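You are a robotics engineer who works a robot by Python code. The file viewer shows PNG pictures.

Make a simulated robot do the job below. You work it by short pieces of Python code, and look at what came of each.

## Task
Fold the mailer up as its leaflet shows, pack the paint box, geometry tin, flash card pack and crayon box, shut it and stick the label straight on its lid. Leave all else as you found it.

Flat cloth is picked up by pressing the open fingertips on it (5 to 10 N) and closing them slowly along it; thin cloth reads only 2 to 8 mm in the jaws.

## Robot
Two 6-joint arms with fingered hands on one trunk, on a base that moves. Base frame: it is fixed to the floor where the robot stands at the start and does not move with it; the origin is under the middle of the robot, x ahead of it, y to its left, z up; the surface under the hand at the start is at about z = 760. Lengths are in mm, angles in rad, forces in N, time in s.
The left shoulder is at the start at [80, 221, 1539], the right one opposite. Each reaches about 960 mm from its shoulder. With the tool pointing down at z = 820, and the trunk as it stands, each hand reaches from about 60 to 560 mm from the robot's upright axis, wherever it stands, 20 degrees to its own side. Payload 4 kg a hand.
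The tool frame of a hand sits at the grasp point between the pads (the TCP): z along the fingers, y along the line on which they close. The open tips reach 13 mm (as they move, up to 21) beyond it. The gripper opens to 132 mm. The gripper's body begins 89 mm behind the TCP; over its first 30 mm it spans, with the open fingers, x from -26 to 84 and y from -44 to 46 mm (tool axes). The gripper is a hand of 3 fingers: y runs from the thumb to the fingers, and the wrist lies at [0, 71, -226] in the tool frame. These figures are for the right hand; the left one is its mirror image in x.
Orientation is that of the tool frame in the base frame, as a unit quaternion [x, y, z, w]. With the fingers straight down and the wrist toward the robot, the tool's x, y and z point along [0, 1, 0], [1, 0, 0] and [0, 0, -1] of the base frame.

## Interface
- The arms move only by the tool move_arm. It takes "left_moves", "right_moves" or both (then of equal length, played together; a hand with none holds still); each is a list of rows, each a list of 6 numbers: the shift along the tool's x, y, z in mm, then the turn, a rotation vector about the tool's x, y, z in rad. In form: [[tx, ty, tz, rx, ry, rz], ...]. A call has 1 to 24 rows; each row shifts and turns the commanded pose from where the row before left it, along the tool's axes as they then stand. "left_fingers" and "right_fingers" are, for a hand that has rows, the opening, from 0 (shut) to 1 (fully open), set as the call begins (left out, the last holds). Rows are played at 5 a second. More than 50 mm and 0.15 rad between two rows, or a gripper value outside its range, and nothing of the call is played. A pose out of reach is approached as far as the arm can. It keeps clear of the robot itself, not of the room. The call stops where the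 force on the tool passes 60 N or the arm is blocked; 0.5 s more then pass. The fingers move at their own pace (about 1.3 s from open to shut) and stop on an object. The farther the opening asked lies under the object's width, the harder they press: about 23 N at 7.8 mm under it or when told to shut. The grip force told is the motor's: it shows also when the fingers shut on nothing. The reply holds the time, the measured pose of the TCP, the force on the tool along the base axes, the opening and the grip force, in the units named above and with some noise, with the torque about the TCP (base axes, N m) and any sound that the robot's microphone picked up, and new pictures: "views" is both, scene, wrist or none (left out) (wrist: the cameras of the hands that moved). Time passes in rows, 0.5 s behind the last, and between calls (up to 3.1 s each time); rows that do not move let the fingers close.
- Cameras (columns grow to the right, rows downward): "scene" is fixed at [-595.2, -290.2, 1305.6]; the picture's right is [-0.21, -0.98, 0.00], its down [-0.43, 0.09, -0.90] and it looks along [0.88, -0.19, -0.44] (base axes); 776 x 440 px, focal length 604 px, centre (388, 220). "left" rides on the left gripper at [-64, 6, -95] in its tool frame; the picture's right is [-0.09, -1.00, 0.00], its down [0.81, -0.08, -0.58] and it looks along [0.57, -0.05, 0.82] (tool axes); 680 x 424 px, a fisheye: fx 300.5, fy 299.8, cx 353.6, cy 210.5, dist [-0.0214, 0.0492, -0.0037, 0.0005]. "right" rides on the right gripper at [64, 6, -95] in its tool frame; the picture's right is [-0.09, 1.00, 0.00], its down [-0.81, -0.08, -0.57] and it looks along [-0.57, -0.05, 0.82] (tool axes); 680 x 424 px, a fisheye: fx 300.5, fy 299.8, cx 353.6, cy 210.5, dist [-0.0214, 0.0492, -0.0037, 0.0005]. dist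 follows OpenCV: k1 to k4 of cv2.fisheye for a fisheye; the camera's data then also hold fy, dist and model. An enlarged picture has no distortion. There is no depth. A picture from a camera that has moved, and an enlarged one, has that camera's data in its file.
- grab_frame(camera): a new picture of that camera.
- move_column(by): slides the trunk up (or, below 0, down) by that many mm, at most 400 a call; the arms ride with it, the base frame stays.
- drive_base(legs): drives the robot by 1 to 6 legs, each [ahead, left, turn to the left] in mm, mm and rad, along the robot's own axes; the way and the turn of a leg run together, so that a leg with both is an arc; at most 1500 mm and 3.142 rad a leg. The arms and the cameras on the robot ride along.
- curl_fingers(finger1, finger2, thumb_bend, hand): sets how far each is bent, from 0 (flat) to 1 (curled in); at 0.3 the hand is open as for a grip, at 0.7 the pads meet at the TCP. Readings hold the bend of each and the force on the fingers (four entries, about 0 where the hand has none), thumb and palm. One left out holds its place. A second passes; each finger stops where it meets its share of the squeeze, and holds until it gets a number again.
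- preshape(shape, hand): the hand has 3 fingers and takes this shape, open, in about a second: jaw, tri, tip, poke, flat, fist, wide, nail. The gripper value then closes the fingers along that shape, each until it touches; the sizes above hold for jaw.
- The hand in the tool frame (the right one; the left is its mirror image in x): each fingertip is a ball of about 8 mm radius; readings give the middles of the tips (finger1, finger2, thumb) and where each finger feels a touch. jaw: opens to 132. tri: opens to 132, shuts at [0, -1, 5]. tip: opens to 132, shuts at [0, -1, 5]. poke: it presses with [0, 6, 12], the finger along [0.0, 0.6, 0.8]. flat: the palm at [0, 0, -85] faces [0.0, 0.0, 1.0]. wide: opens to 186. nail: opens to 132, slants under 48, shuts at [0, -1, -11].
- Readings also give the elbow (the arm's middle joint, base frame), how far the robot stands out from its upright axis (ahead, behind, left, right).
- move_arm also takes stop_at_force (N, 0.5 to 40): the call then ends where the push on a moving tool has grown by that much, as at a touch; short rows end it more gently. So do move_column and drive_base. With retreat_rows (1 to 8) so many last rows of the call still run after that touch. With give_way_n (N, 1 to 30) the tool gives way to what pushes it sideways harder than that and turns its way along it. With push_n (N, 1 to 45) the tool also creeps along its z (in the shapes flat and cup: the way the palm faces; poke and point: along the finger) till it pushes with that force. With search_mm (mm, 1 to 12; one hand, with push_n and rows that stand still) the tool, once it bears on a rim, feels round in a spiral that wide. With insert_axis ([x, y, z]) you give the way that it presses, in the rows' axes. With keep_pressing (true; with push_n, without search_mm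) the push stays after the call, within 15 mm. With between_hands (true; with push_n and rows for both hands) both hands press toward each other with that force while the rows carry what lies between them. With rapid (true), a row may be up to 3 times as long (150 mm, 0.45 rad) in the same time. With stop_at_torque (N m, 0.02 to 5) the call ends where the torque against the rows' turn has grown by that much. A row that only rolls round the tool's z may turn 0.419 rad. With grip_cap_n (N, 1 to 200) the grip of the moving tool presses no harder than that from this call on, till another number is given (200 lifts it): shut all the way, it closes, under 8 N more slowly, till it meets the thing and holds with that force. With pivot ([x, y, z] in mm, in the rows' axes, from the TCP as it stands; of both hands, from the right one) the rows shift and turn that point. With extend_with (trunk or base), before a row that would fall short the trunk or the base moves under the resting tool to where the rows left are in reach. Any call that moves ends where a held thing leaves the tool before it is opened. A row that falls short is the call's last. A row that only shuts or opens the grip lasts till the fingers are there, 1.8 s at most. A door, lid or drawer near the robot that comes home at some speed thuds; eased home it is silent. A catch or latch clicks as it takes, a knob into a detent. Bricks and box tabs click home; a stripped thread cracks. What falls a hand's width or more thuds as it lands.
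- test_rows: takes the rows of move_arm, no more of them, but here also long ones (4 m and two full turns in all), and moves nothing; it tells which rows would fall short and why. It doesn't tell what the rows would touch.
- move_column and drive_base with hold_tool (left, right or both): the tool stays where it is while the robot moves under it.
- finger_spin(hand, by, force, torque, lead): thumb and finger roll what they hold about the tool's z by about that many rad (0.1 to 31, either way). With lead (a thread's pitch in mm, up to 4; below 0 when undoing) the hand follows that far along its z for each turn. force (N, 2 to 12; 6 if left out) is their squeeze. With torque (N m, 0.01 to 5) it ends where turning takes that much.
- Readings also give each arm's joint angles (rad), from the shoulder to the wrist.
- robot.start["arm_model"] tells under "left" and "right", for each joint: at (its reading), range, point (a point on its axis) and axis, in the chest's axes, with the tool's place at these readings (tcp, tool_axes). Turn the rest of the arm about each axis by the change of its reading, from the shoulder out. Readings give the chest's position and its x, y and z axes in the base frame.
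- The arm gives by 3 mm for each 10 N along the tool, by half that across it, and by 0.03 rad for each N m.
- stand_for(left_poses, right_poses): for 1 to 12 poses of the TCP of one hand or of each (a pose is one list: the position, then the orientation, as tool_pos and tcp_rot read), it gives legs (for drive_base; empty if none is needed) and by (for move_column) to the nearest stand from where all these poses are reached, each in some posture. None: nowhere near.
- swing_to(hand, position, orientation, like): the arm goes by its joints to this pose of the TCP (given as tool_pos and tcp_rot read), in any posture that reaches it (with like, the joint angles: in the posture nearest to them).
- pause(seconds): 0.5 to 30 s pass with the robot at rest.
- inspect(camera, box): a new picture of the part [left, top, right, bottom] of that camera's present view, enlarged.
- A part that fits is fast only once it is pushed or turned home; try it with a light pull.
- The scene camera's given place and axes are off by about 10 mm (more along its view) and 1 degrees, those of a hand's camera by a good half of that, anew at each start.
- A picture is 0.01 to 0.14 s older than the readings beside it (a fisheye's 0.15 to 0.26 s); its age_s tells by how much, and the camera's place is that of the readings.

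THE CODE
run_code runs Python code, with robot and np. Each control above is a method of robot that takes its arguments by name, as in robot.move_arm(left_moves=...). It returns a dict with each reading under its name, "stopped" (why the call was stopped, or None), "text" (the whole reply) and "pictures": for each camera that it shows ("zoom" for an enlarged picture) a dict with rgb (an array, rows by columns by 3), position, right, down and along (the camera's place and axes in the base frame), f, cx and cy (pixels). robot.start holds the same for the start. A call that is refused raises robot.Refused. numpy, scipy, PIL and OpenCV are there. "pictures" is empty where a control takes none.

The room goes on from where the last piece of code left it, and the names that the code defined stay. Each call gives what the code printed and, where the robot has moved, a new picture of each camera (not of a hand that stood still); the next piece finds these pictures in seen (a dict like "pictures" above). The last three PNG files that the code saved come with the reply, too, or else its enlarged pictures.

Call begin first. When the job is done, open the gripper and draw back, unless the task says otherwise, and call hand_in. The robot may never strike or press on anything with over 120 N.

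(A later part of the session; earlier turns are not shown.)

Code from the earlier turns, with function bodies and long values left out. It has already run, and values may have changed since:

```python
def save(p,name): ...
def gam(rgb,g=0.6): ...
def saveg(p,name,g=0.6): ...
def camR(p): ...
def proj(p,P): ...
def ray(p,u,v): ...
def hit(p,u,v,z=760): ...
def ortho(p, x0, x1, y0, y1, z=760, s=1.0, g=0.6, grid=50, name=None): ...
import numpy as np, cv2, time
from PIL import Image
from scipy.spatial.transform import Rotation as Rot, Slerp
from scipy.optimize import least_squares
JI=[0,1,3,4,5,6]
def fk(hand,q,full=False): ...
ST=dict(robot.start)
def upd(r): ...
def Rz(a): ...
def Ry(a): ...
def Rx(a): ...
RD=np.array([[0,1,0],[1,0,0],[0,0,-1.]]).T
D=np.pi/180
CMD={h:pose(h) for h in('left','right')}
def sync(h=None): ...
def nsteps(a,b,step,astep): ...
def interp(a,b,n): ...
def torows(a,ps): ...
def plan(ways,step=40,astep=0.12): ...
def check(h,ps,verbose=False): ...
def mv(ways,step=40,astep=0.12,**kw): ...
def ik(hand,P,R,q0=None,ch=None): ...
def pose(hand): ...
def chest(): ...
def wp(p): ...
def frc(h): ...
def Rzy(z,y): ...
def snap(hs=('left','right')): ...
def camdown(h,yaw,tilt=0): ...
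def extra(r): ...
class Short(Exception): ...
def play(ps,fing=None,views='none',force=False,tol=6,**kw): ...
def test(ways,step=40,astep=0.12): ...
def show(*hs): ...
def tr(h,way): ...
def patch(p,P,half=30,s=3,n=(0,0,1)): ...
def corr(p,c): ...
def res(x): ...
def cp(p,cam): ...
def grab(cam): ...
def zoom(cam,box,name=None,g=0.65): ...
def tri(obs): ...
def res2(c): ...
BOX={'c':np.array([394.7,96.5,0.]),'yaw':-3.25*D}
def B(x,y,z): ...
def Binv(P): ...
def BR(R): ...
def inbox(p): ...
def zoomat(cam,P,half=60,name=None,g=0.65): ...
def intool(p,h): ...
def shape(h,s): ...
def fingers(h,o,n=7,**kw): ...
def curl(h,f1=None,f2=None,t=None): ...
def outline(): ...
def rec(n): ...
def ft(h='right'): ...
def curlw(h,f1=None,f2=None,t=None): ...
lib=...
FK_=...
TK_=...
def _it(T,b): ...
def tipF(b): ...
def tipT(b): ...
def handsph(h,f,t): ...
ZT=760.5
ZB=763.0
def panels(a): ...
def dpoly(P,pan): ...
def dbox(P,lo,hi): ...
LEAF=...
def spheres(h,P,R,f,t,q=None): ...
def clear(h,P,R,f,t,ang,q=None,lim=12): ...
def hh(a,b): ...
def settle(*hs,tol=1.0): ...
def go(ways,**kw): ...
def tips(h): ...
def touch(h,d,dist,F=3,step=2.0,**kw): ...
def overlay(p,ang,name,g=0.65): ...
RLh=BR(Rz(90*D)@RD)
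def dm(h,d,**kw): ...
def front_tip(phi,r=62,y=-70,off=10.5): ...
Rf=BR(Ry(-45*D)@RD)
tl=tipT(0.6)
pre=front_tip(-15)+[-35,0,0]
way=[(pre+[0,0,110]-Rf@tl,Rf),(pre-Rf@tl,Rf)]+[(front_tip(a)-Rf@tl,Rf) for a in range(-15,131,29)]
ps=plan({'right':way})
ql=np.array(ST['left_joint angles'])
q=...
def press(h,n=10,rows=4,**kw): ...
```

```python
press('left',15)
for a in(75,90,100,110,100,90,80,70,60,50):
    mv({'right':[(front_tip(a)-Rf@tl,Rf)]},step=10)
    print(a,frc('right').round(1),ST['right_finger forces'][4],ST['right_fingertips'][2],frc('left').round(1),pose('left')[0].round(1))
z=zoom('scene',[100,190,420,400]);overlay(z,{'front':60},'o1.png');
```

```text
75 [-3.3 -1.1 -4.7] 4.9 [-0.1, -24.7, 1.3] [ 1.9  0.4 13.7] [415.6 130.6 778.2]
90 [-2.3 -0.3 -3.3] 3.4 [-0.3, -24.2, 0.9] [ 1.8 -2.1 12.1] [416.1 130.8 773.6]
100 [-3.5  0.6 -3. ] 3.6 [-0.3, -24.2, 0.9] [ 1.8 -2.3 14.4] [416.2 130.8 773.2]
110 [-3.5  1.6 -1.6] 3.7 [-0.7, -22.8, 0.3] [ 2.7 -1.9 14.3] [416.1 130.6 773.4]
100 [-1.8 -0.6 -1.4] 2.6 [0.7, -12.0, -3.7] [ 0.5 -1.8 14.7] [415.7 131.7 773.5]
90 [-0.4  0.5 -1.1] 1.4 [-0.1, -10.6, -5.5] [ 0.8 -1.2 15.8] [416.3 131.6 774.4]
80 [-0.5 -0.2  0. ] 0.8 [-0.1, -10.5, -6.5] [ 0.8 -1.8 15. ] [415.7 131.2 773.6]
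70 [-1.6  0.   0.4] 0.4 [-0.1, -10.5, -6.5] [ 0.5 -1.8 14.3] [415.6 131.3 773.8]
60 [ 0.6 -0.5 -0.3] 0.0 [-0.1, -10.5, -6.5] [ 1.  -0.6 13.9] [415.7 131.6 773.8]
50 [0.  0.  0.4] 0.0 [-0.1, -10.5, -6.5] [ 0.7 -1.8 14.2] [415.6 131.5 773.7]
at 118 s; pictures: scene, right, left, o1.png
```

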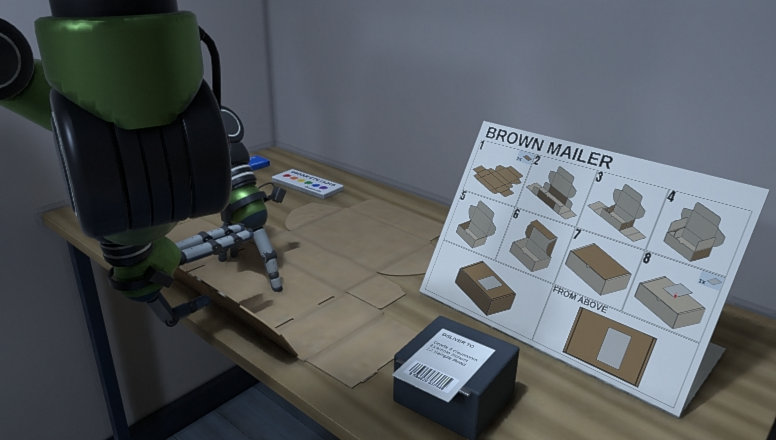

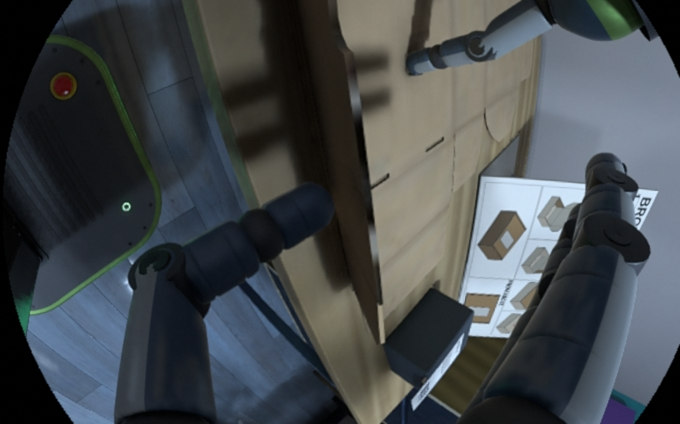

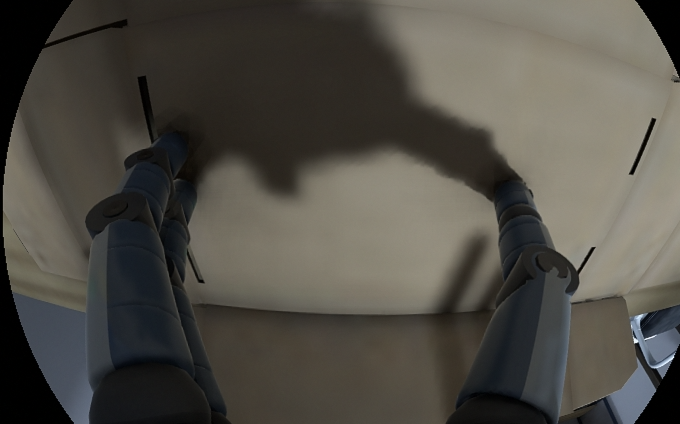

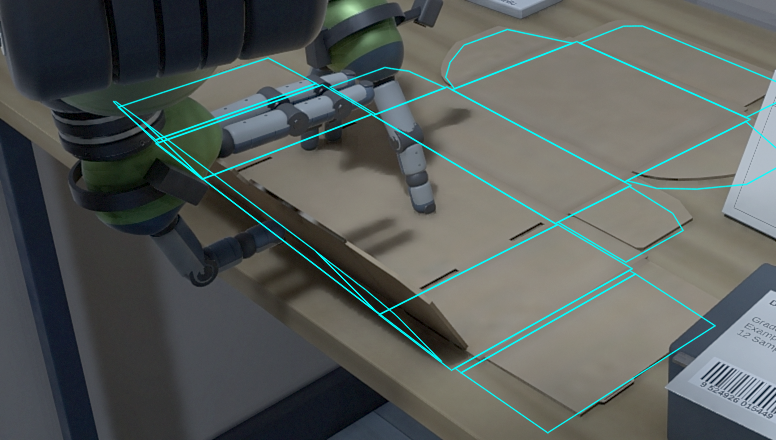

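```python
lib=r'''
def mpt(spec,ang):
    if isinstance(spec[0],str):
        o,ex,ey,_=panels(ang)[spec[0]];return o+spec[1]*ex+spec[2]*ey
    return np.array(spec,float)
def fit(obs,free=(),ang=None,fixpose=False):
    # obs: (pic,spec,(u,v))
    ang=ANG if ang is None else ang;c0=BOX['c'].copy();y0=BOX['yaw']
    def rs(x):
        a=dict(ang);a.update(zip(free,x[3:]));c=c0+[x[0],x[1],0];R=Rz(y0+x[2]*D)
        e=[]
        for p,s,uv in obs:
            X=c+R@mpt(s,a);d=ray(p,*uv);w=X-p['position'];e+=list(w-d*(w@d))
        return np.r_[e,x[:3]*(100 if fixpose else 0.01)]
    s=least_squares(rs,np.r_[0,0,0,[ang.get(k,0) for k in free]])
    BOX['c']=c0+[s.x[0],s.x[1],0];BOX['yaw']=y0+s.x[2]*D;ang.update(zip(free,s.x[3:].round(1)))
    print('box',BOX['c'][:2].round(1),round(BOX['yaw']/D,1),{k:float(ang[k]) for k in free},'res',np.linalg.norm(s.fun[:-3].reshape(-1,3),axis=1).round(1))
ANG={}
'''
open('lib10.py','w').write(lib);exec(lib)
pl=cp(seen['left'],'left');ANG['front']=65
fit([(pl,(60,122.5,ZB),(142,76)),(pl,(60,-122.5,ZB),(654,119)),(pl,(27,-122.5,ZB),(632,174)),(pl,(-27,-122.5,ZB),(594,248)),(pl,(-60,122.5,ZB),(202,283)),
(z,(43.5,-122.5,ZB),(526,231)),(z,(-43.5,-122.5,ZB),(439,278)),(z,('earFR',65,77),(436,302)),(z,('earFR',3,77),(467,348))],['front'])
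overlay(z,ANG,'o1.png');ft()
```

```text
box [403.   94.8] -0.2 {'front': 65.1} res [0.8 1.  1.4 1.7 1.1 0.6 1.1 2.4 2.7]
[[11.5, 102.9, -12.9], [-11.8, 103.0, -12.4], [-0.1, -10.5, -6.5]] [0.0, 0.0, 0.62] [0.0, 0.0, 0.0, 0.0, 0.0, 0.0] 0.0
at 118 s; pictures: o1.png
```

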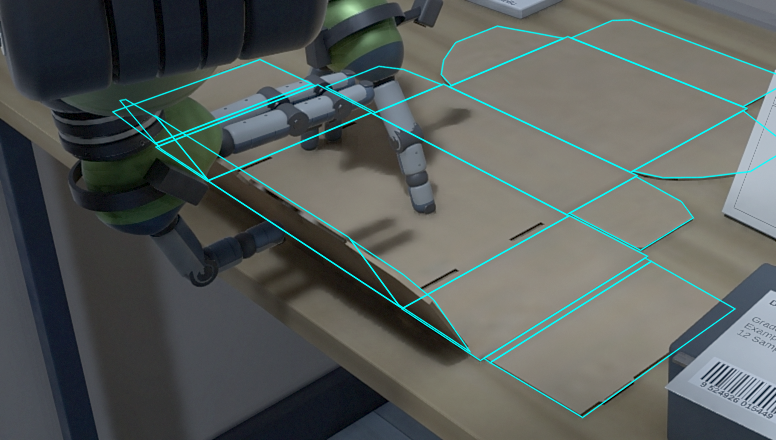

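```python
dm('right',[-45,0,50])
curlw('right',0.3,0.3,0.3) if False else None
shape('right','jaw');fingers('right',0.05,n=9);ft()
Rf=BR(Ry(-45*D)@RD);tl=np.array([0,6,5.])
def fp(a,r=64,y=25): return (front_tip(a,r,y,11)-Rf@tl,Rf)
for a in(50,70,90,110,130,140):
    P=fp(a)[0];q=ik('right',P,Rf)[0]
    print(a,clear('right',P,Rf,.7,.7,{'front':max(a,65)},q),hh(spheres('right',P,Rf,.7,.7,q),spheres('left',*pose('left'),.3,.3,np.array(ST['left_joint angles']))))
way=[(fp(50)[0]+[-30,0,20],Rf),fp(50),fp(90),fp(130)]
print(tr('right',way))
```

```text
[[12.3, 12.0, 5.6], [-12.1, 11.2, 4.0], [0.3, -12.7, 3.5]] [0.68, 0.68, 0.67] [0.0, 0.0, 0.1, 0.0, 0.1, 0.1] 0.0
50 {('ftip', 'front'): 3.0, ('fmid', 'front'): 2.0} (22, 'wrist', 'arm')
70 {('ftip', 'front'): -8.0, ('fmid', 'front'): -9.0} (7, 'wrist', 'arm')
90 {('ttip', 'front'): 12.0, ('ftip', 'front'): -4.0, ('fmid', 'front'): -5.0} (-3, 'wrist', 'arm')
110 {('ttip', 'front'): 9.0, ('ftip', 'front'): 2.0, ('fmid', 'front'): 3.0} (-6, 'wrist', 'arm')
130 {('ttip', 'front'): 5.0, ('ftip', 'front'): 2.0, ('fmid', 'front'): 10.0} (-10, 'wrist', 'arm')
140 {('ttip', 'front'): 3.0, ('ftip', 'front'): 2.0} (-8, 'wrist', 'arm')
ok
at 124 s; pictures: scene, right
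```

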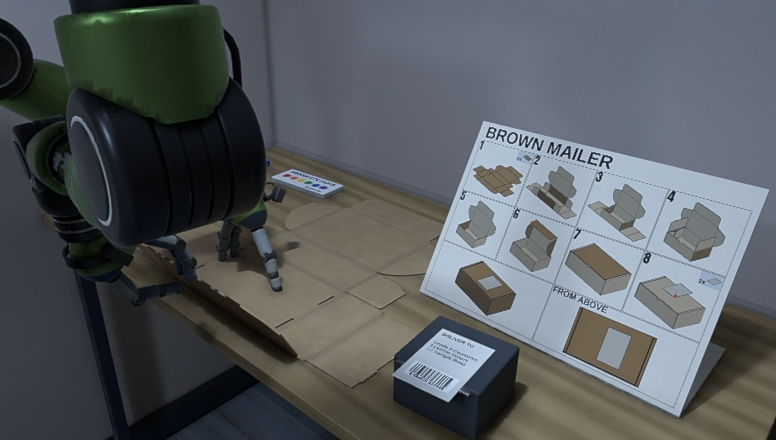

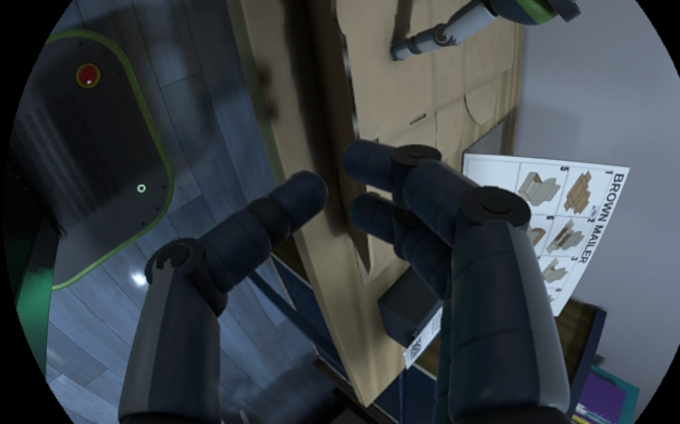

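```python
Rf=BR(Rz(28*D)@Ry(-52*D)@RD);tl=np.array([-12,11.5,5.])
def fp(a,r=66,y=15): return (front_tip(a,r,y,10.5)-Rf@tl,Rf)
ql=np.array(ST['left_joint angles'])
for a in(50,70,90,110,130):
    P=fp(a)[0];q=ik('right',P,Rf)[0]
    print(a,clear('right',P,Rf,.68,.68,{'front':max(a,65)},q),hh(spheres('right',P,Rf,.7,.7,q),spheres('left',*pose('left'),.3,.3,ql)))
way=[(fp(45)[0]+[-20,0,10],Rf),fp(45)]
print(tr('right',way+[fp(90),fp(130)]))
go({'right':way})
for a in(60,75,90,105,118,128):
    mv({'right':[fp(a)]},step=10)
    print(a,frc('right').round(1),ST['right_finger forces'],ST['right_fingertips'][1],frc('left').round(1),pose('left')[0].round(1))
```

```text
50 {('ftip', 'front'): 8.0, ('fmid', 'front'): 7.0} (88, 'wrist', 'arm')
70 {('ftip', 'front'): -7.0, ('fmid', 'front'): -8.0} (74, 'wrist', 'arm')
90 {('ftip', 'front'): 0.0, ('fmid', 'front'): -1.0} (65, 'wrist', 'arm')
110 {('ftip', 'front'): 2.0, ('fmid', 'front'): 6.0} (52, 'fmid', 'cam')
130 {('ttip', 'front'): 6.0, ('ftip', 'front'): 1.0} (36, 'fmid', 'palm')
ok
60 [-0.2  0.5  0. ] [0.0, 0.8, 0.1, 0.0, 0.0, 0.0] [-12.1, 11.2, 4.0] [ 0.5  0.2 15.3] [415.5 131.4 774. ]
75 [-1.3 -0.4  0.5] [0.0, 1.4, 0.0, 0.1, 0.1, 0.1] [-12.1, 11.2, 4.0] [ 1.2 -1.9 15.2] [415.4 131.2 773.8]
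90 [-2.3  1.6  0.2] [0.0, 2.8, 0.0, 0.0, 0.0, 0.0] [-12.0, 9.7, 5.0] [ 1.5 -2.  14.5] [415.4 131.4 773.8]
105 [-3.3  1.2 -0.5] [0.1, 3.6, 0.0, 0.0, 0.0, 0.0] [-12.7, 9.5, 4.1] [ 1.1 -0.8 14.8] [415.4 131.5 773.9]
118 [-4.5  0.4  0.6] [0.0, 4.1, 0.1, 0.1, 0.0, 0.0] [-11.7, 10.8, 5.2] [ 0.8 -1.1 14.2] [415.3 131.4 773.8]
128 [-5.2 -1.2  2. ] [0.0, 4.6, 0.0, 0.1, 0.1, 0.0] [-12.0, 13.4, 6.2] [ 2.2 -0.1 14.7] [415.3 131.4 773.8]
at 133 s; pictures: scene, right
```

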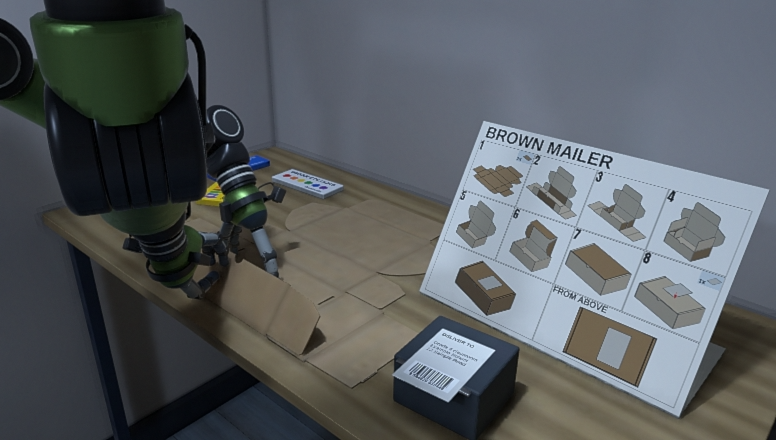

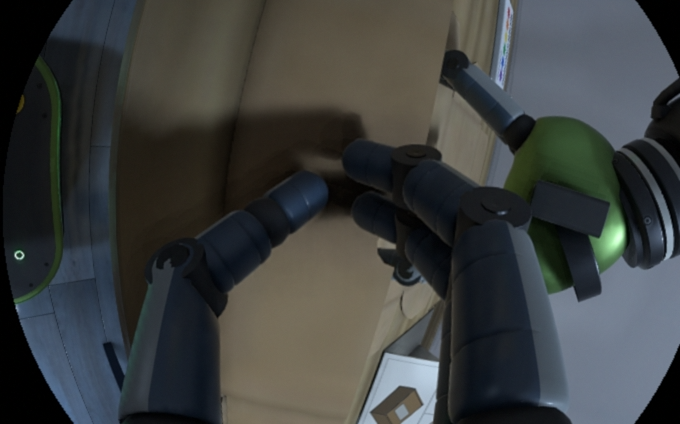

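```python
za=zoom('scene',[190,220,420,400]);ANG['front']=128;overlay(za,ANG,'o1.png')
for a in(115,100,90,80,70,55):
    mv({'right':[fp(a)]},step=15)
    print(a,frc('right').round(1),ST['right_finger forces'][1])
dm('right',[-20,-20,20])
z=zoom('scene',[190,220,420,400]);ANG['front']=90;overlay(z,ANG,'o2.png');
```

```text
115 [-1.5 -1.6  2.7] 2.2
100 [-1.1 -0.1  0.8] 1.0
90 [-0.6  0.4 -0.2] 0.3
80 [ 0.2 -1.   0. ] 0.0
70 [-0.8 -0.2  0.2] 0.0
55 [-0.8 -0.2  0.2] 0.1
at 139 s; pictures: scene, right, o1.png, o2.png
```

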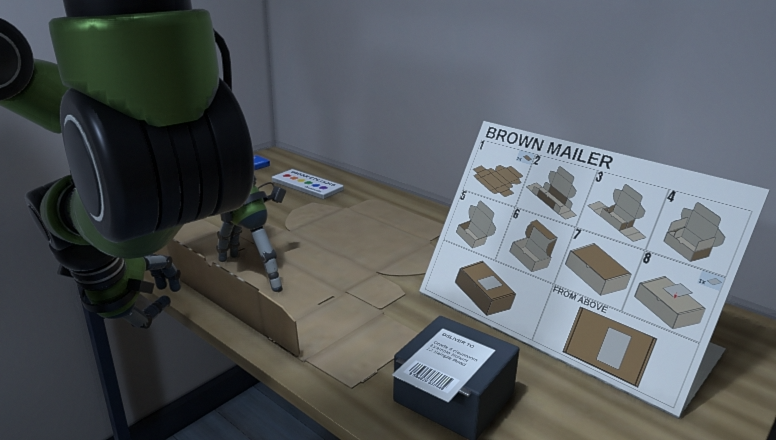

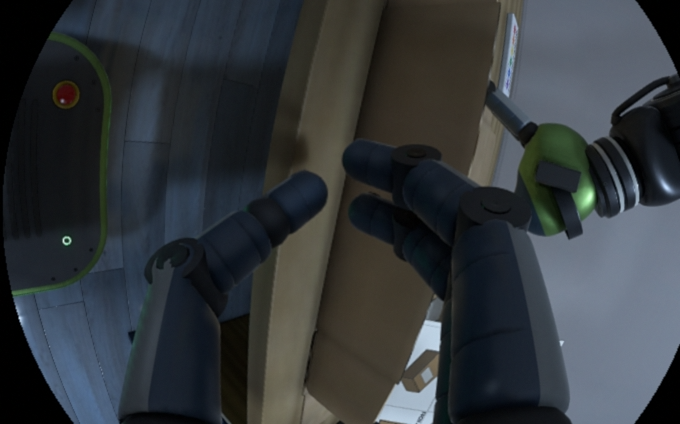

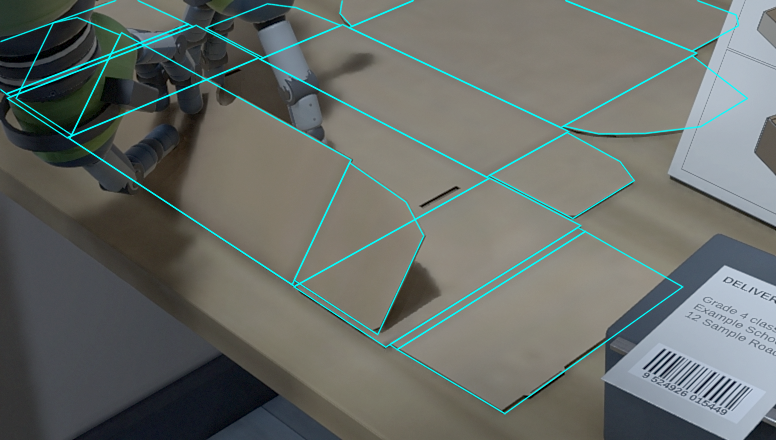

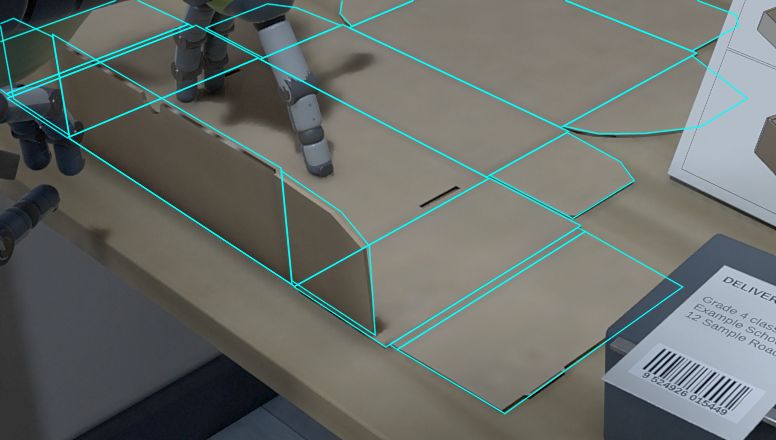

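```python
ANG['front']=88
way=[(CMD['right'][0]+[-20,-60,60],None),([260,-130,900],Rz(25*D)@Ry(-45*D)@RD)]
print(tr('right',way));mv({'right':way},tol=14)
press('left',6)
P0=pose('left')[0]
print(tr('left',[(P0+[-80,0,0],None)]))
r=mv({'left':[(P0+[-80,0,0],None)]},step=5,push_n=6,keep_pressing=True);show()
z=zoom('scene',[60,190,420,420]);BOX['c']=BOX['c']+(pose('left')[0]-P0)*[1,1,0];overlay(z,ANG,'o1.png');
```

```text
ok
ok
left P [334.6 131.  775.3] z [ 0.01  0.   -1.  ] y [0.06 1.   0.  ] F [2.1 0.7 5.2] open 131.7 grip 0.0 ff [1.4, 1.6, 0.0, 0.0, 3.0, 0.0] q [-0.09 -0.22  1.4   0.74 -1.26  1.32]
right P [ 261.4 -129.9  899.2] z [ 0.64  0.3  -0.71] y [0.64 0.3  0.71] F [0.  0.6 0.2] open 7.7 grip 0.2 ff [0.1, 0.0, 0.0, 0.1, 0.1, 0.0] q [-0.49 -0.75  2.04 -0.   -1.2   0.07]
at 146 s; pictures: scene, right, left, o1.png
```

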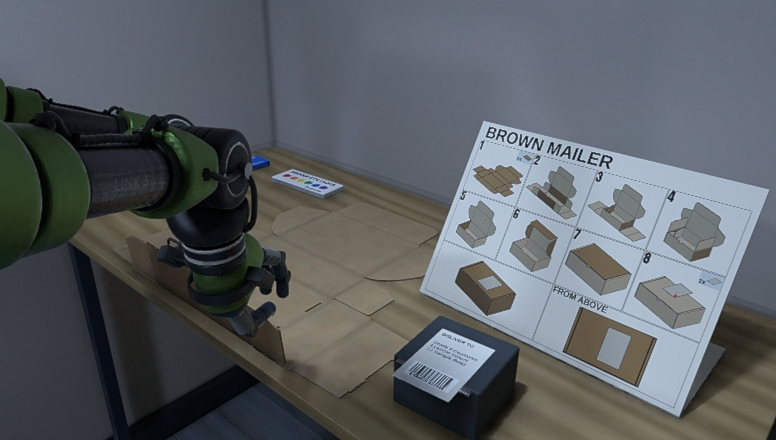

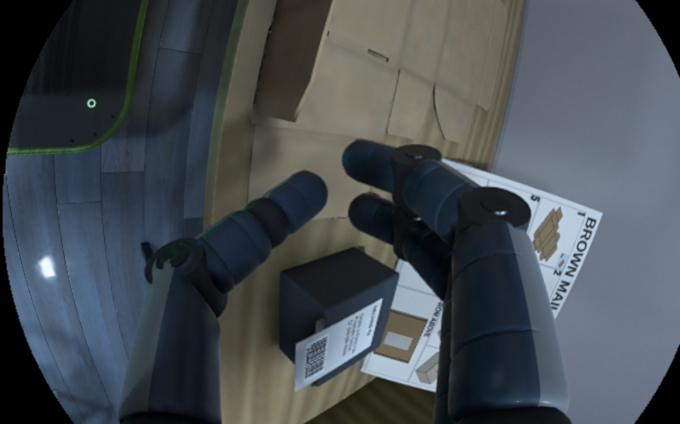

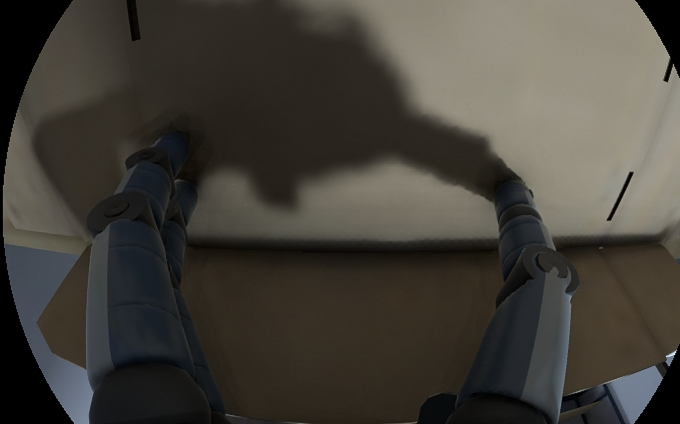

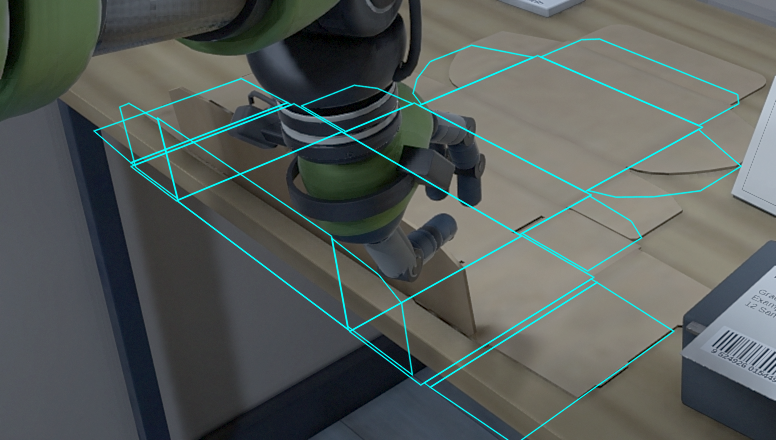

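```python
pl=cp(seen['left'],'left');BOX['c']=np.array([378.,95,0])
fit([(pl,(27,122.5,ZB),(135,40)),(pl,(27,-122.5,ZB),(667,80)),(pl,(-27,-122.5,ZB),(632,173)),(pl,(-60,-122.5,ZB),(610,220)),(z,(60,-122.5,ZB),(543,217))])
sync('left');RLh=BR(Rz(90*D)@RD)
go({'left':[(pose('left')[0]+[10,0,25],None),(B(0,0,800),RLh)]})
shape('left','wide');upd(robot.pause(seconds=0.5));ft('left')
go({'left':[(B(0,0,775),RLh)]})
touch('left',[0,0,-1],30,F=3);show('left');print(tips('left'))
press('left',6);show('left');ft('left')
```

```text
box [372.8  93.7] 0.9 {} res [1.9 1.  0.8 1.  0.3]
[[-11.7, 101.1, -11.8], [11.2, 101.4, -11.4], [-0.1, -103.6, -14.2]] [0.03, 0.02, 0.18] [0.0, 0.1, 0.0, 0.1, 0.0, 0.0] 0.1
  ! stopped in row 12 (left hand): the force on the tool changed by as much as was asked; the commanded pose now lies on the row's line, as far along as the tool got
STOP: stopped in row 12 (left hand): the force on the tool changed by as much as was asked; the commanded pose now lies on the row's line, as far along as the tool got
left P [371.9  95.1 756.8] z [ 0.    0.01 -1.  ] y [-0.01  1.    0.01] F [-1.3 -0.4 -0.5] open 186.1 grip 0.0 ff [0.1, 0.3, 0.1, 0.0, 0.7, 0.0] q [-0.2  -0.09  1.22  0.77 -1.11  1.42]
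[[383.043 199.471 771.582]
 [358.464 197.681 770.731]
 [372.527  -8.17  771.044]]
left P [372.2  96.  756.5] z [-0.  0. -1.] y [-0.01  1.    0.  ] F [-0.9 -0.7  7.8] open 185.5 grip 0.0 ff [2.1, 2.4, 0.0, 0.0, 2.8, 0.0] q [-0.2  -0.09  1.22  0.78 -1.11  1.42]
[[-12.3, 102.0, -13.0], [12.9, 101.9, -13.4], [0.6, -103.2, -14.8]] [0.02, 0.02, 0.19] [2.1, 2.4, 0.0, 0.0, 2.8, 0.0] 0.0
at 156 s; pictures: scene, left
```

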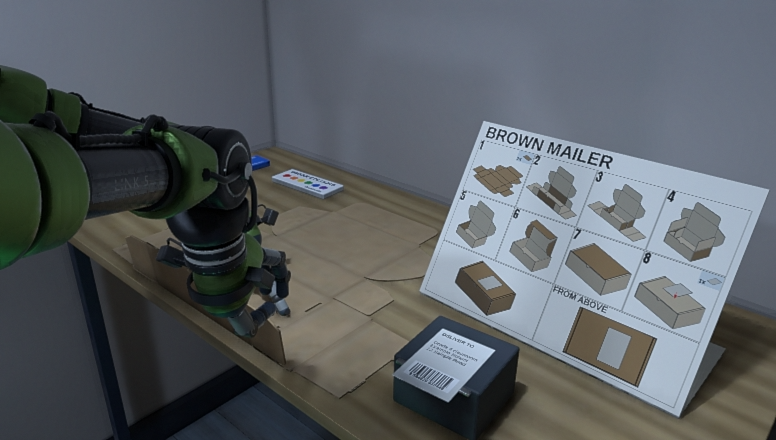

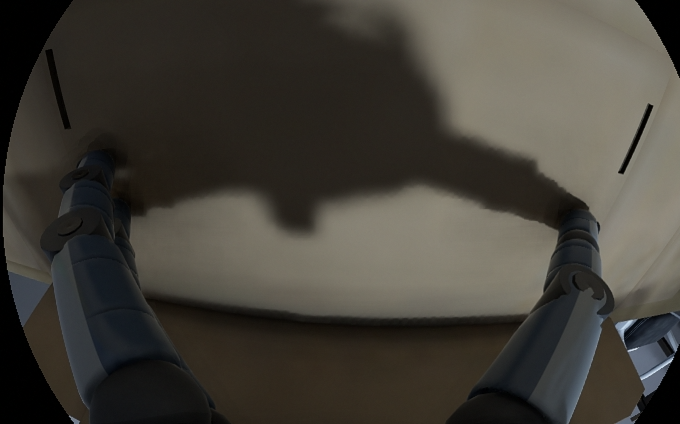

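```python
P0=pose('left')[0]
r=mv({'left':[(P0+[-48,0,0],None)]},step=4,push_n=5,keep_pressing=True);show('left')
pl=grab('left');BOX['c']=BOX['c']+(pose('left')[0]-P0)*[1,1,0]
overlay(pl,ANG,'o1.png');
```

```text
left P [325.9  95.9 757.3] z [ 0.  0. -1.] y [-0.01  1.    0.  ] F [3.7 1.  6.4] open 185.5 grip 0.1 ff [1.3, 3.7, 0.0, 0.1, 1.8, 0.1] q [-0.24 -0.21  1.33  0.78 -1.08  1.44]
at 159 s; pictures: scene, left, o1.png
```

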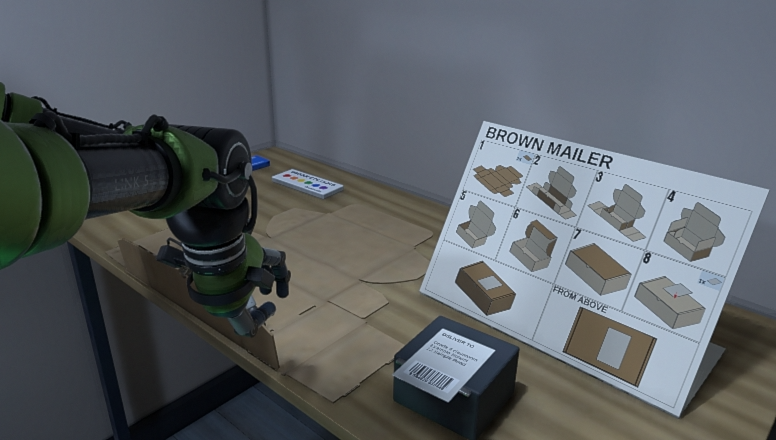

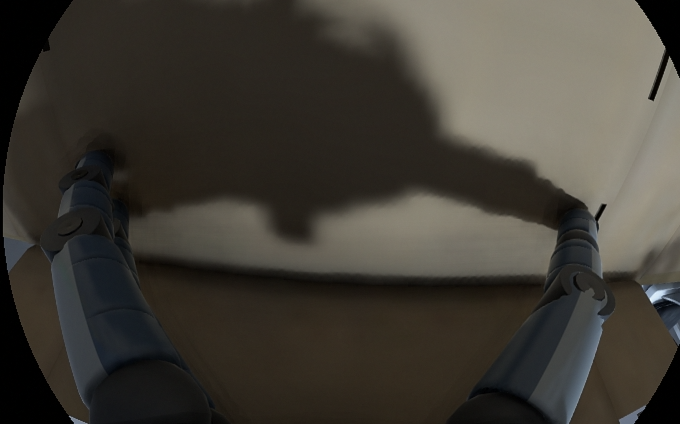

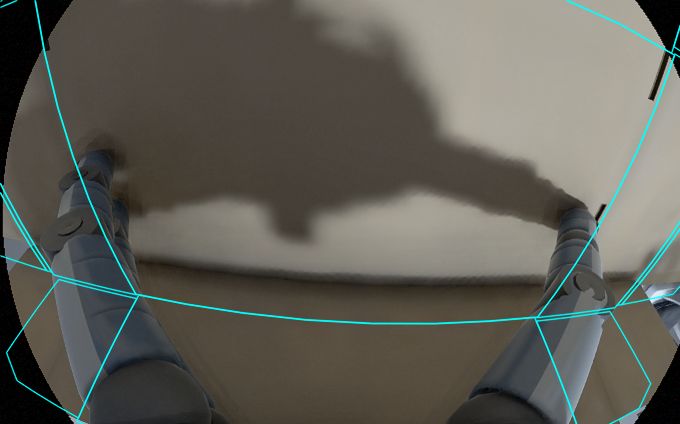

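```python
fit([(pl,(27,122.5,ZB),(47,50)),(pl,(27,-122.5,ZB),(652,99)),(pl,(60,-122.5,ZB),(668,49)),(pl,(-27,-122.5,ZB),(604,205))])
sync('left');P0=pose('left')[0]
Rd=Rz(-3.3*D)@Rz(90*D)@RD
go({'left':[(P0+[0,0,4],None),([P0[0],BOX['c'][1],761.5],Rd)]})
# the wall's inner face should end at u=243 ; finger side is 6+9 mm before the TCP
mv({'left':[([243+16,BOX['c'][1],761.5],Rd)]},step=5,tol=10);show('left')
go({'left':[([300,BOX['c'][1],770],Rd),([400,BOX['c'][1]+20,900],Ry(-30*D)@Rd)]})
pl=grab('left');BOX['c'][0]=325;overlay(pl,ANG,'o1.png');
```

```text
box [357.8  93.8] 0.3 {} res [2.2 3.7 6.9 3.1]
left P [257.2  93.7 761.1] z [-0. -0. -1.] y [ 0.05  1.   -0.  ] F [-0.1  0.3  0.1] open 185.5 grip 0.1 ff [0.1, 0.2, 0.0, 0.0, 0.3, 0.1] q [-0.32 -0.36  1.46  0.8  -1.06  1.44]
at 168 s; pictures: scene, left, o1.png
```

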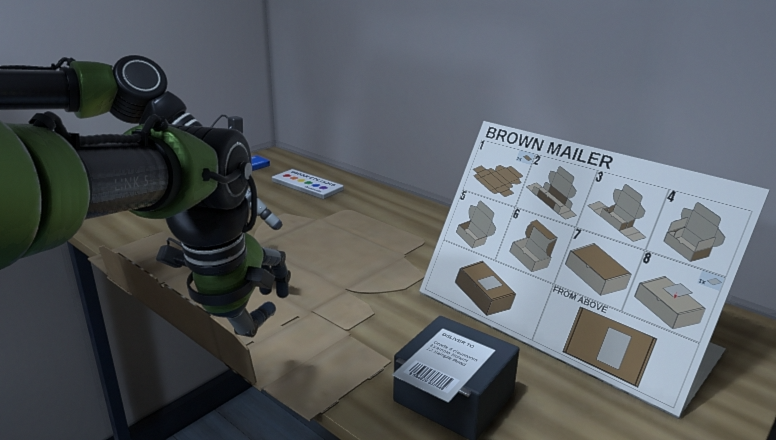

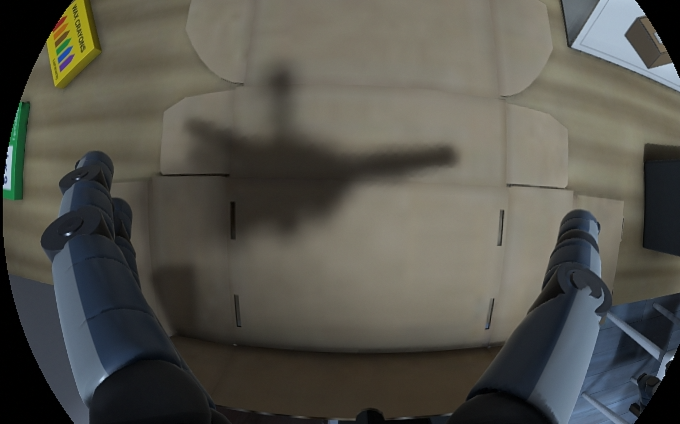

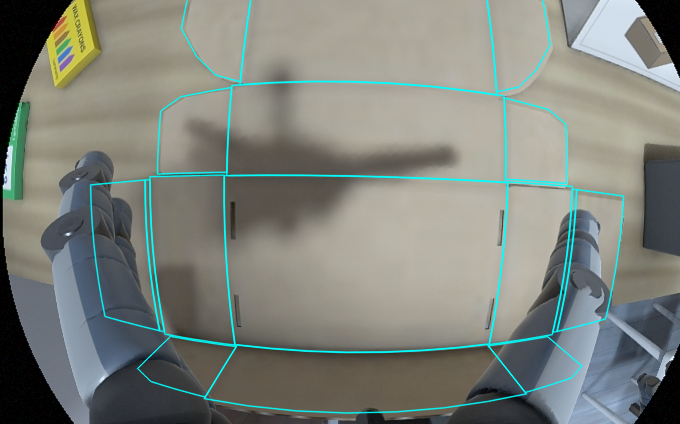

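```python
fit([(pl,(43.5,122.5,ZB),(233,220)),(pl,(-43.5,122.5,ZB),(237,311)),(pl,(43.5,-122.5,ZB),(501,228)),(pl,(-43.5,-122.5,ZB),(490,314))])
_panels0=panels
def panels(a):
    out=_panels0(a);al=a.get('tip',0)*D
    if al:
        Q=Ry(al);c=np.array([82.5,0,ZB-1])
        for k in('base','front','earFL','earFR','sideL','sideR','stripL','stripR','inL','inR'):
            o,ex,ey,poly=out[k];out[k]=(c+Q@(o-c),Q@ex,Q@ey,poly)
    return out
def base_tip(a,r=151,y=0,off=10.5):
    a=a*D;e=np.array([-np.cos(a),0,np.sin(a)]);m=np.array([np.sin(a),0,np.cos(a)])
    return B(*(np.array([82.5,y,ZB-1])+r*e-off*m))
RH=BR(Ry(8*D)@Rz(90*D)@RD);PH=B(118,0,757)
ql=ik('left',PH,RH)[0];print(ql,tr('left',[(PH+[0,0,60],RH),(PH,RH)]))
tl=tipT(0.45)
for yaw,tilt in((30,72),):
    Rb=BR(Rz(yaw*D)@Ry(-tilt*D)@RD)
    way=[(base_tip(-5)+[-45,-30,90]-Rb@tl,Rb),(base_tip(-5)+[-45,0,0]-Rb@tl,Rb)]+[(base_tip(a)-Rb@tl,Rb) for a in(-5,15,30,45,65)]
    print(yaw,tilt,tr('right',way))
    q=np.array(ST['right_joint angles'])
    for a in(-5,0,15,30,45,55,65,70):
        P=base_tip(a)-Rb@tl;q=ik('right',P,Rb,q)[0];A=dict(ANG,tip=max(a,0))
        print(a,q[JI].round(2),clear('right',P,Rb,0,0.45,A,q),{k:v for k,v in clear('left',PH,RH,0,0,A,ql,25).items() if k[1] not in('back','TABLE','earBL','earBR')},hh(spheres('right',P,Rb,0,.45,q),spheres('left',PH,RH,0,0,ql)))
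```

```text
box [322.8  92.2] -0.5 {} res [0.6 0.  0.6 0.3]
[-0.162  0.242  0.     0.8    0.776 -1.194  1.41 ] ok
30 72 ok
-5 [-1.47 -0.16  1.08 -0.73 -0.71  1.49] {('ttip', 'base'): 12.0, ('tmid', 'base'): 11.0, ('ttip', 'front'): 12.0, ('fprox', 'front'): 2.0, ('fmid', 'front'): 10.0, ('tmid', 'front'): 11.0, ('ttip', 'TABLE'): 7.0} {('ftip', 'base'): 18.0, ('fmid', 'base'): 25.0, ('ftip', 'lid'): 25.0} (119, 'ftip', 'cam')
0 [-1.48 -0.19  1.15 -0.69 -0.75  1.44] {('ttip', 'base'): -1.0, ('tmid', 'base'): -2.0, ('ttip', 'front'): -1.0, ('tmid', 'front'): -2.0, ('ttip', 'TABLE'): 8.0} {('ftip', 'base'): 18.0, ('fmid', 'base'): 25.0, ('ftip', 'lid'): 25.0} (122, 'ftip', 'cam')
15 [-1.47 -0.27  1.36 -0.61 -0.85  1.32] {('ttip', 'base'): 1.0, ('tmid', 'base'): 3.0, ('ttip', 'front'): 3.0, ('tmid', 'front'): 3.0} {('ftip', 'base'): 18.0, ('fmid', 'base'): 25.0, ('ftip', 'lid'): 25.0} (101, 'ftip', 'arm')
30 [-1.41 -0.32  1.52 -0.55 -0.92  1.19] {('ttip', 'base'): 1.0, ('tmid', 'base'): 7.0, ('ttip', 'front'): 6.0, ('tmid', 'front'): 7.0} {('ftip', 'base'): 18.0, ('fmid', 'base'): 25.0, ('ftip', 'lid'): 25.0} (69, 'ftip', 'arm')
45 [-1.32 -0.34  1.65 -0.49 -0.96  1.03] {('ttip', 'base'): 1.0, ('tmid', 'base'): 11.0, ('ttip', 'front'): 7.0, ('tmid', 'front'): 11.0} {('ftip', 'base'): 18.0, ('fmid', 'base'): 25.0, ('ftip', 'lid'): 25.0} (38, 'ftip', 'arm')
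55 [-1.24 -0.35  1.71 -0.44 -0.97  0.92] {('ttip', 'base'): 1.0, ('ttip', 'front'): 8.0} {('ftip', 'base'): 18.0, ('fmid', 'base'): 25.0, ('ftip', 'lid'): 25.0} (20, 'ftip', 'arm')
65 [-1.15 -0.34  1.75 -0.39 -0.98  0.8 ] {('ttip', 'base'): 1.0, ('ttip', 'front'): 8.0} {('ftip', 'base'): 18.0, ('fmid', 'base'): 24.0, ('arm', 'front'): 16.0, ('wrist', 'front'): 1.0, ('wrist', 'earFL'): 22.0, ('ftip', 'lid'): 25.0} (6, 'ftip', 'arm')
70 [-1.11 -0.33  1.76 -0.37 -0.99  0.74] {('ttip', 'base'): 1.0, ('ttip', 'front'): 8.0} {('ftip', 'base'): 18.0, ('fmid', 'base'): 23.0, ('arm', 'front'): 15.0, ('palm', 'front'): 17.0, ('wrist', 'front'): -12.0, ('wrist', 'earFL'): 12.0, ('ftip', 'lid'): 25.0} (2, 'ftip', 'arm')
at 168 s; pictures: scene
```

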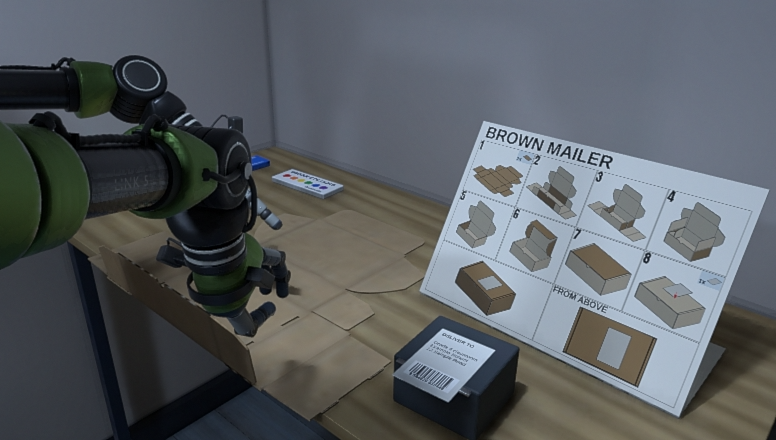

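```python
def level(R,f=0.3,t=0.3,n=np.array([0,0,1.])):
    from scipy.optimize import brentq
    def g(a):
        Q=R@Rx(a);return min((Q@(tipF(f)+[x,0,0]))@n for x in(12,-12))-(Q@tipT(t))@n
    return R@Rx(brentq(g,-0.7,0.7))
shape('left','jaw')
RH=level(BR(Ry(15*D)@Rz(90*D)@RD));PH=B(120,8,778)
ql=ik('left',PH,RH)[0];print(ql,tr('left',[(PH+[0,0,60],RH),(PH,RH)]))
q=np.array(ST['right_joint angles'])
for a in(55,65,70):
    P=base_tip(a,y=-10)-Rb@tl;q=ik('right',P,Rb,q)[0];A=dict(ANG,tip=max(a,0))
    print(a,{k:v for k,v in clear('left',PH,RH,.3,.3,A,ql,25).items() if k[1] not in('back','TABLE','earBL','earBR')},hh(spheres('right',P,Rb,0,.45,q),spheres('left',PH,RH,.3,.3,ql)))
go({'left':[(PH+[0,0,60],RH),(PH+[0,0,10],RH)]})
touch('left',[0,0,-1],25,F=3);press('left',16);show('left');print([Binv(t).round(1) for t in tips('left')])
shape('right','jaw');curlw('right',0,0,0.45)
bt=lambda a:(base_tip(a,y=-10)-Rb@tl,Rb)
way=[(bt(-6)[0]+[-50,-40,110],Rb),(bt(-6)[0]+[-50,0,0],Rb)]
print(tr('right',way));go({'right':way});show()
```

```text
[-0.148  0.307  0.     0.765  0.725 -1.315  1.513] ok
55 {('ftip', 'base'): 20.0} (45, 'ftip', 'arm')
65 {('ftip', 'base'): 20.0} (31, 'ftip', 'arm')
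70 {('ftip', 'base'): 20.0, ('cam', 'front'): 19.0, ('palm', 'front'): 22.0, ('wrist', 'front'): 19.0} (23, 'ftip', 'arm')
  ! stopped in row 8 (left hand): the force on the tool changed by as much as was asked; the commanded pose now lies on the row's line, as far along as the tool got
STOP: stopped in row 8 (left hand): the force on the tool changed by as much as was asked; the commanded pose now lies on the row's line, as far along as the tool got
left P [443.5  98.1 775. ] z [-0.25  0.02 -0.97] y [0.01 1.   0.02] F [-0.6  0.8 15.6] open 131.4 grip 0.0 ff [6.8, 0.1, 0.1, 0.0, 9.5, 0.1] q [-0.14  0.29  0.79  0.73 -1.31  1.51]
[array([132.1,  81.7, 769.2]), array([107.8,  81.2, 774.6]), array([119.3, -68.6, 769.2])]
ok
left P [443.8  98.  775.4] z [-0.25  0.03 -0.97] y [0.01 1.   0.03] F [-0.8  0.7 16.4] open 131.7 grip 0.0 ff [7.4, 0.0, 0.0, 0.0, 8.4, 0.1] q [-0.15  0.29  0.79  0.73 -1.31  1.51]
right P [218.8  88.1 785.8] z [ 0.83  0.47 -0.31] y [0.27 0.15 0.95] F [-0.5  0.6  0.1] open 140.4 grip 0.0 ff [0.0, 0.0, 0.1, 0.1, 0.0, 0.0] q [-1.71 -0.18  1.08 -0.73 -0.83  1.7 ]
at 183 s; pictures: scene, right, left
```

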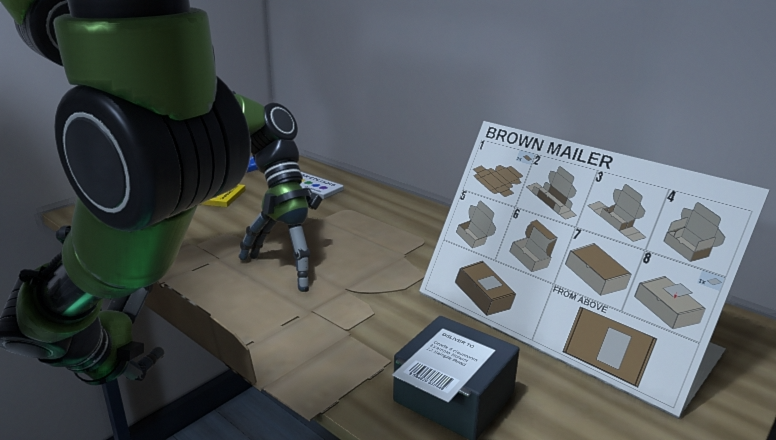

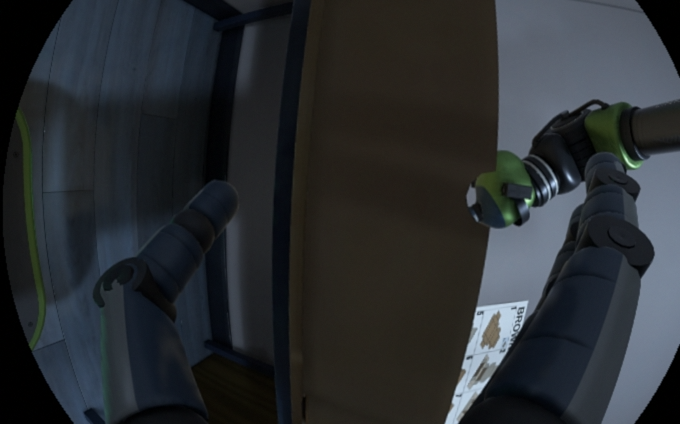

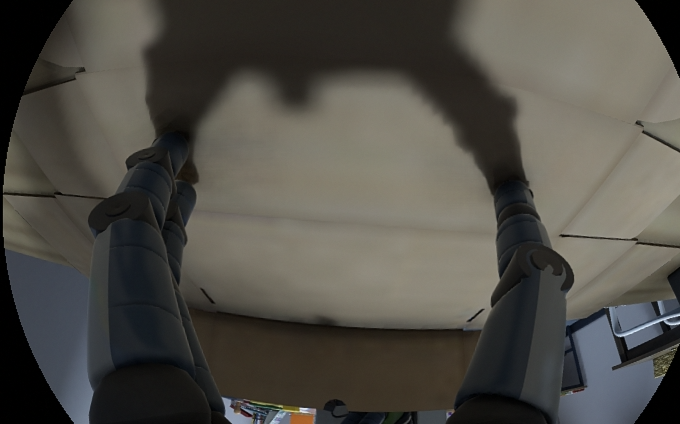

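```python
mv({'right':[bt(-6)]},step=8,stop_at_force=4)
print(Binv(tips('right')[2]))
for a in(0,10,20,30,40):
    mv({'right':[bt(a)]},step=10)
    print(a,frc('right').round(1),ST['right_finger forces'][4],ST['right_fingertips'][2],frc('left').round(1),pose('left')[0].round(1))
z=zoom('scene',[60,130,460,400]);overlay(z,dict(ANG,tip=40),'o1.png');
```

```text
[-66.963  -8.807 735.901]
0 [-0.3 -0.8 -1.2] 0.7 [0.4, -50.5, 4.5] [-0.6  0.3 16. ] [442.3  99.  774.9]
10 [ 1.2  0.1 -2. ] 1.7 [0.1, -50.6, 2.4] [-0.9  0.3 16.8] [442.5  99.2 774.9]
20 [-0.3  0.7 -3.1] 2.5 [0.0, -50.6, 4.0] [-1.1  1.6 17.3] [442.5  99.1 775.1]
30 [-0.8  1.2 -2.9] 2.7 [0.0, -50.6, 4.0] [-0.8  1.2 17. ] [442.5  99.1 775.1]
40 [-0.8  0.1 -2.6] 2.5 [0.0, -50.6, 4.0] [-1.4  0.8 17.4] [442.5  99.  775. ]
at 191 s; pictures: scene, right, o1.png
```

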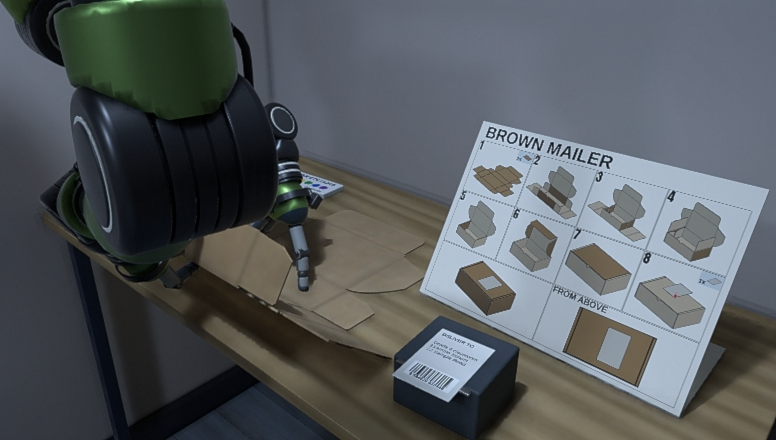

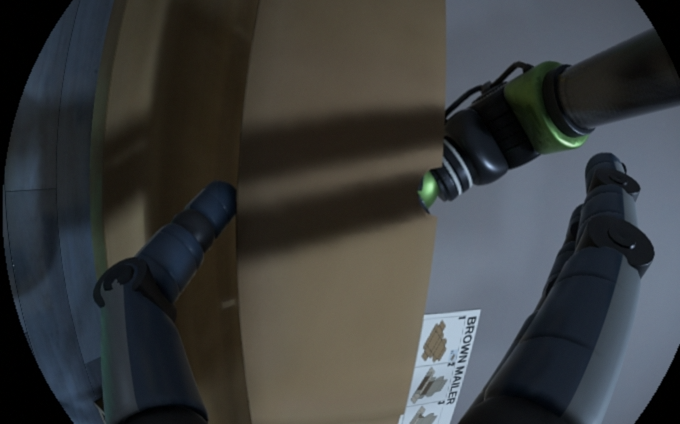

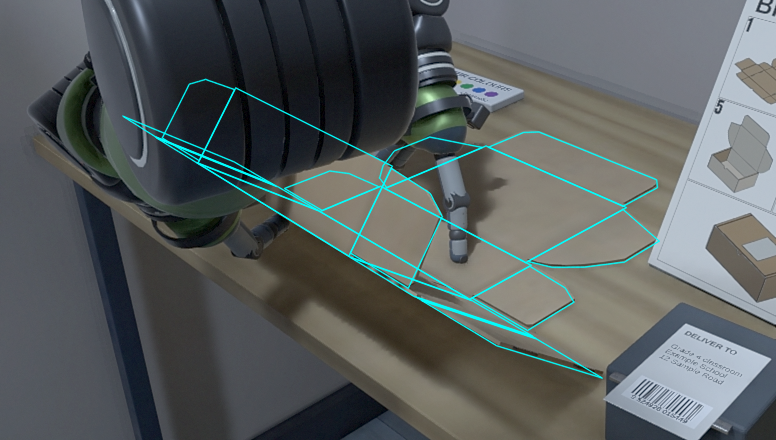

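```python
bt=lambda a,r=143:(base_tip(a,r,y=-10)-Rb@tl,Rb)
for a in(50,60,68,72,60,50,40,30,20,12):
    mv({'right':[bt(a,146 if a==50 else 143)]},step=10)
    print(a,frc('right').round(1),ST['right_finger forces'][4],frc('left').round(1))
z=zoom('scene',[60,130,460,400]);overlay(z,dict(ANG,tip=30),'o1.png');
```

```text
50 [-2.1 -0.6 -1.1] 2.5 [-0.8  0.7 16.6]
60 [-2.1 -0.2 -0.2] 2.2 [-0.2  1.5 17.1]
68 [-0.9  0.5 -1.8] 2.0 [ 0.2  0.5 16. ]
72 [-0.1  0.4 -1.8] 2.0 [-0.3  2.1 16.6]
60 [-0.8 -0.5 -1.1] 0.9 [-0.5  0.2 15.6]
50 [-0.5  0.3 -1. ] 0.5 [-0.3  0.3 16.8]
40 [-0.2  1.  -0.4] 0.1 [-1.5  1.  17.3]
30 [ 0.8 -0.4  0. ] 0.1 [-1.4  0.3 16.3]
20 [-0.2  0.2 -0.5] 0.0 [-1.6  0.9 15.5]
12 [ 0.4  0.4 -0.1] 0.0 [-0.5  1.1 17.1]
at 202 s; pictures: scene, right, o1.png
```

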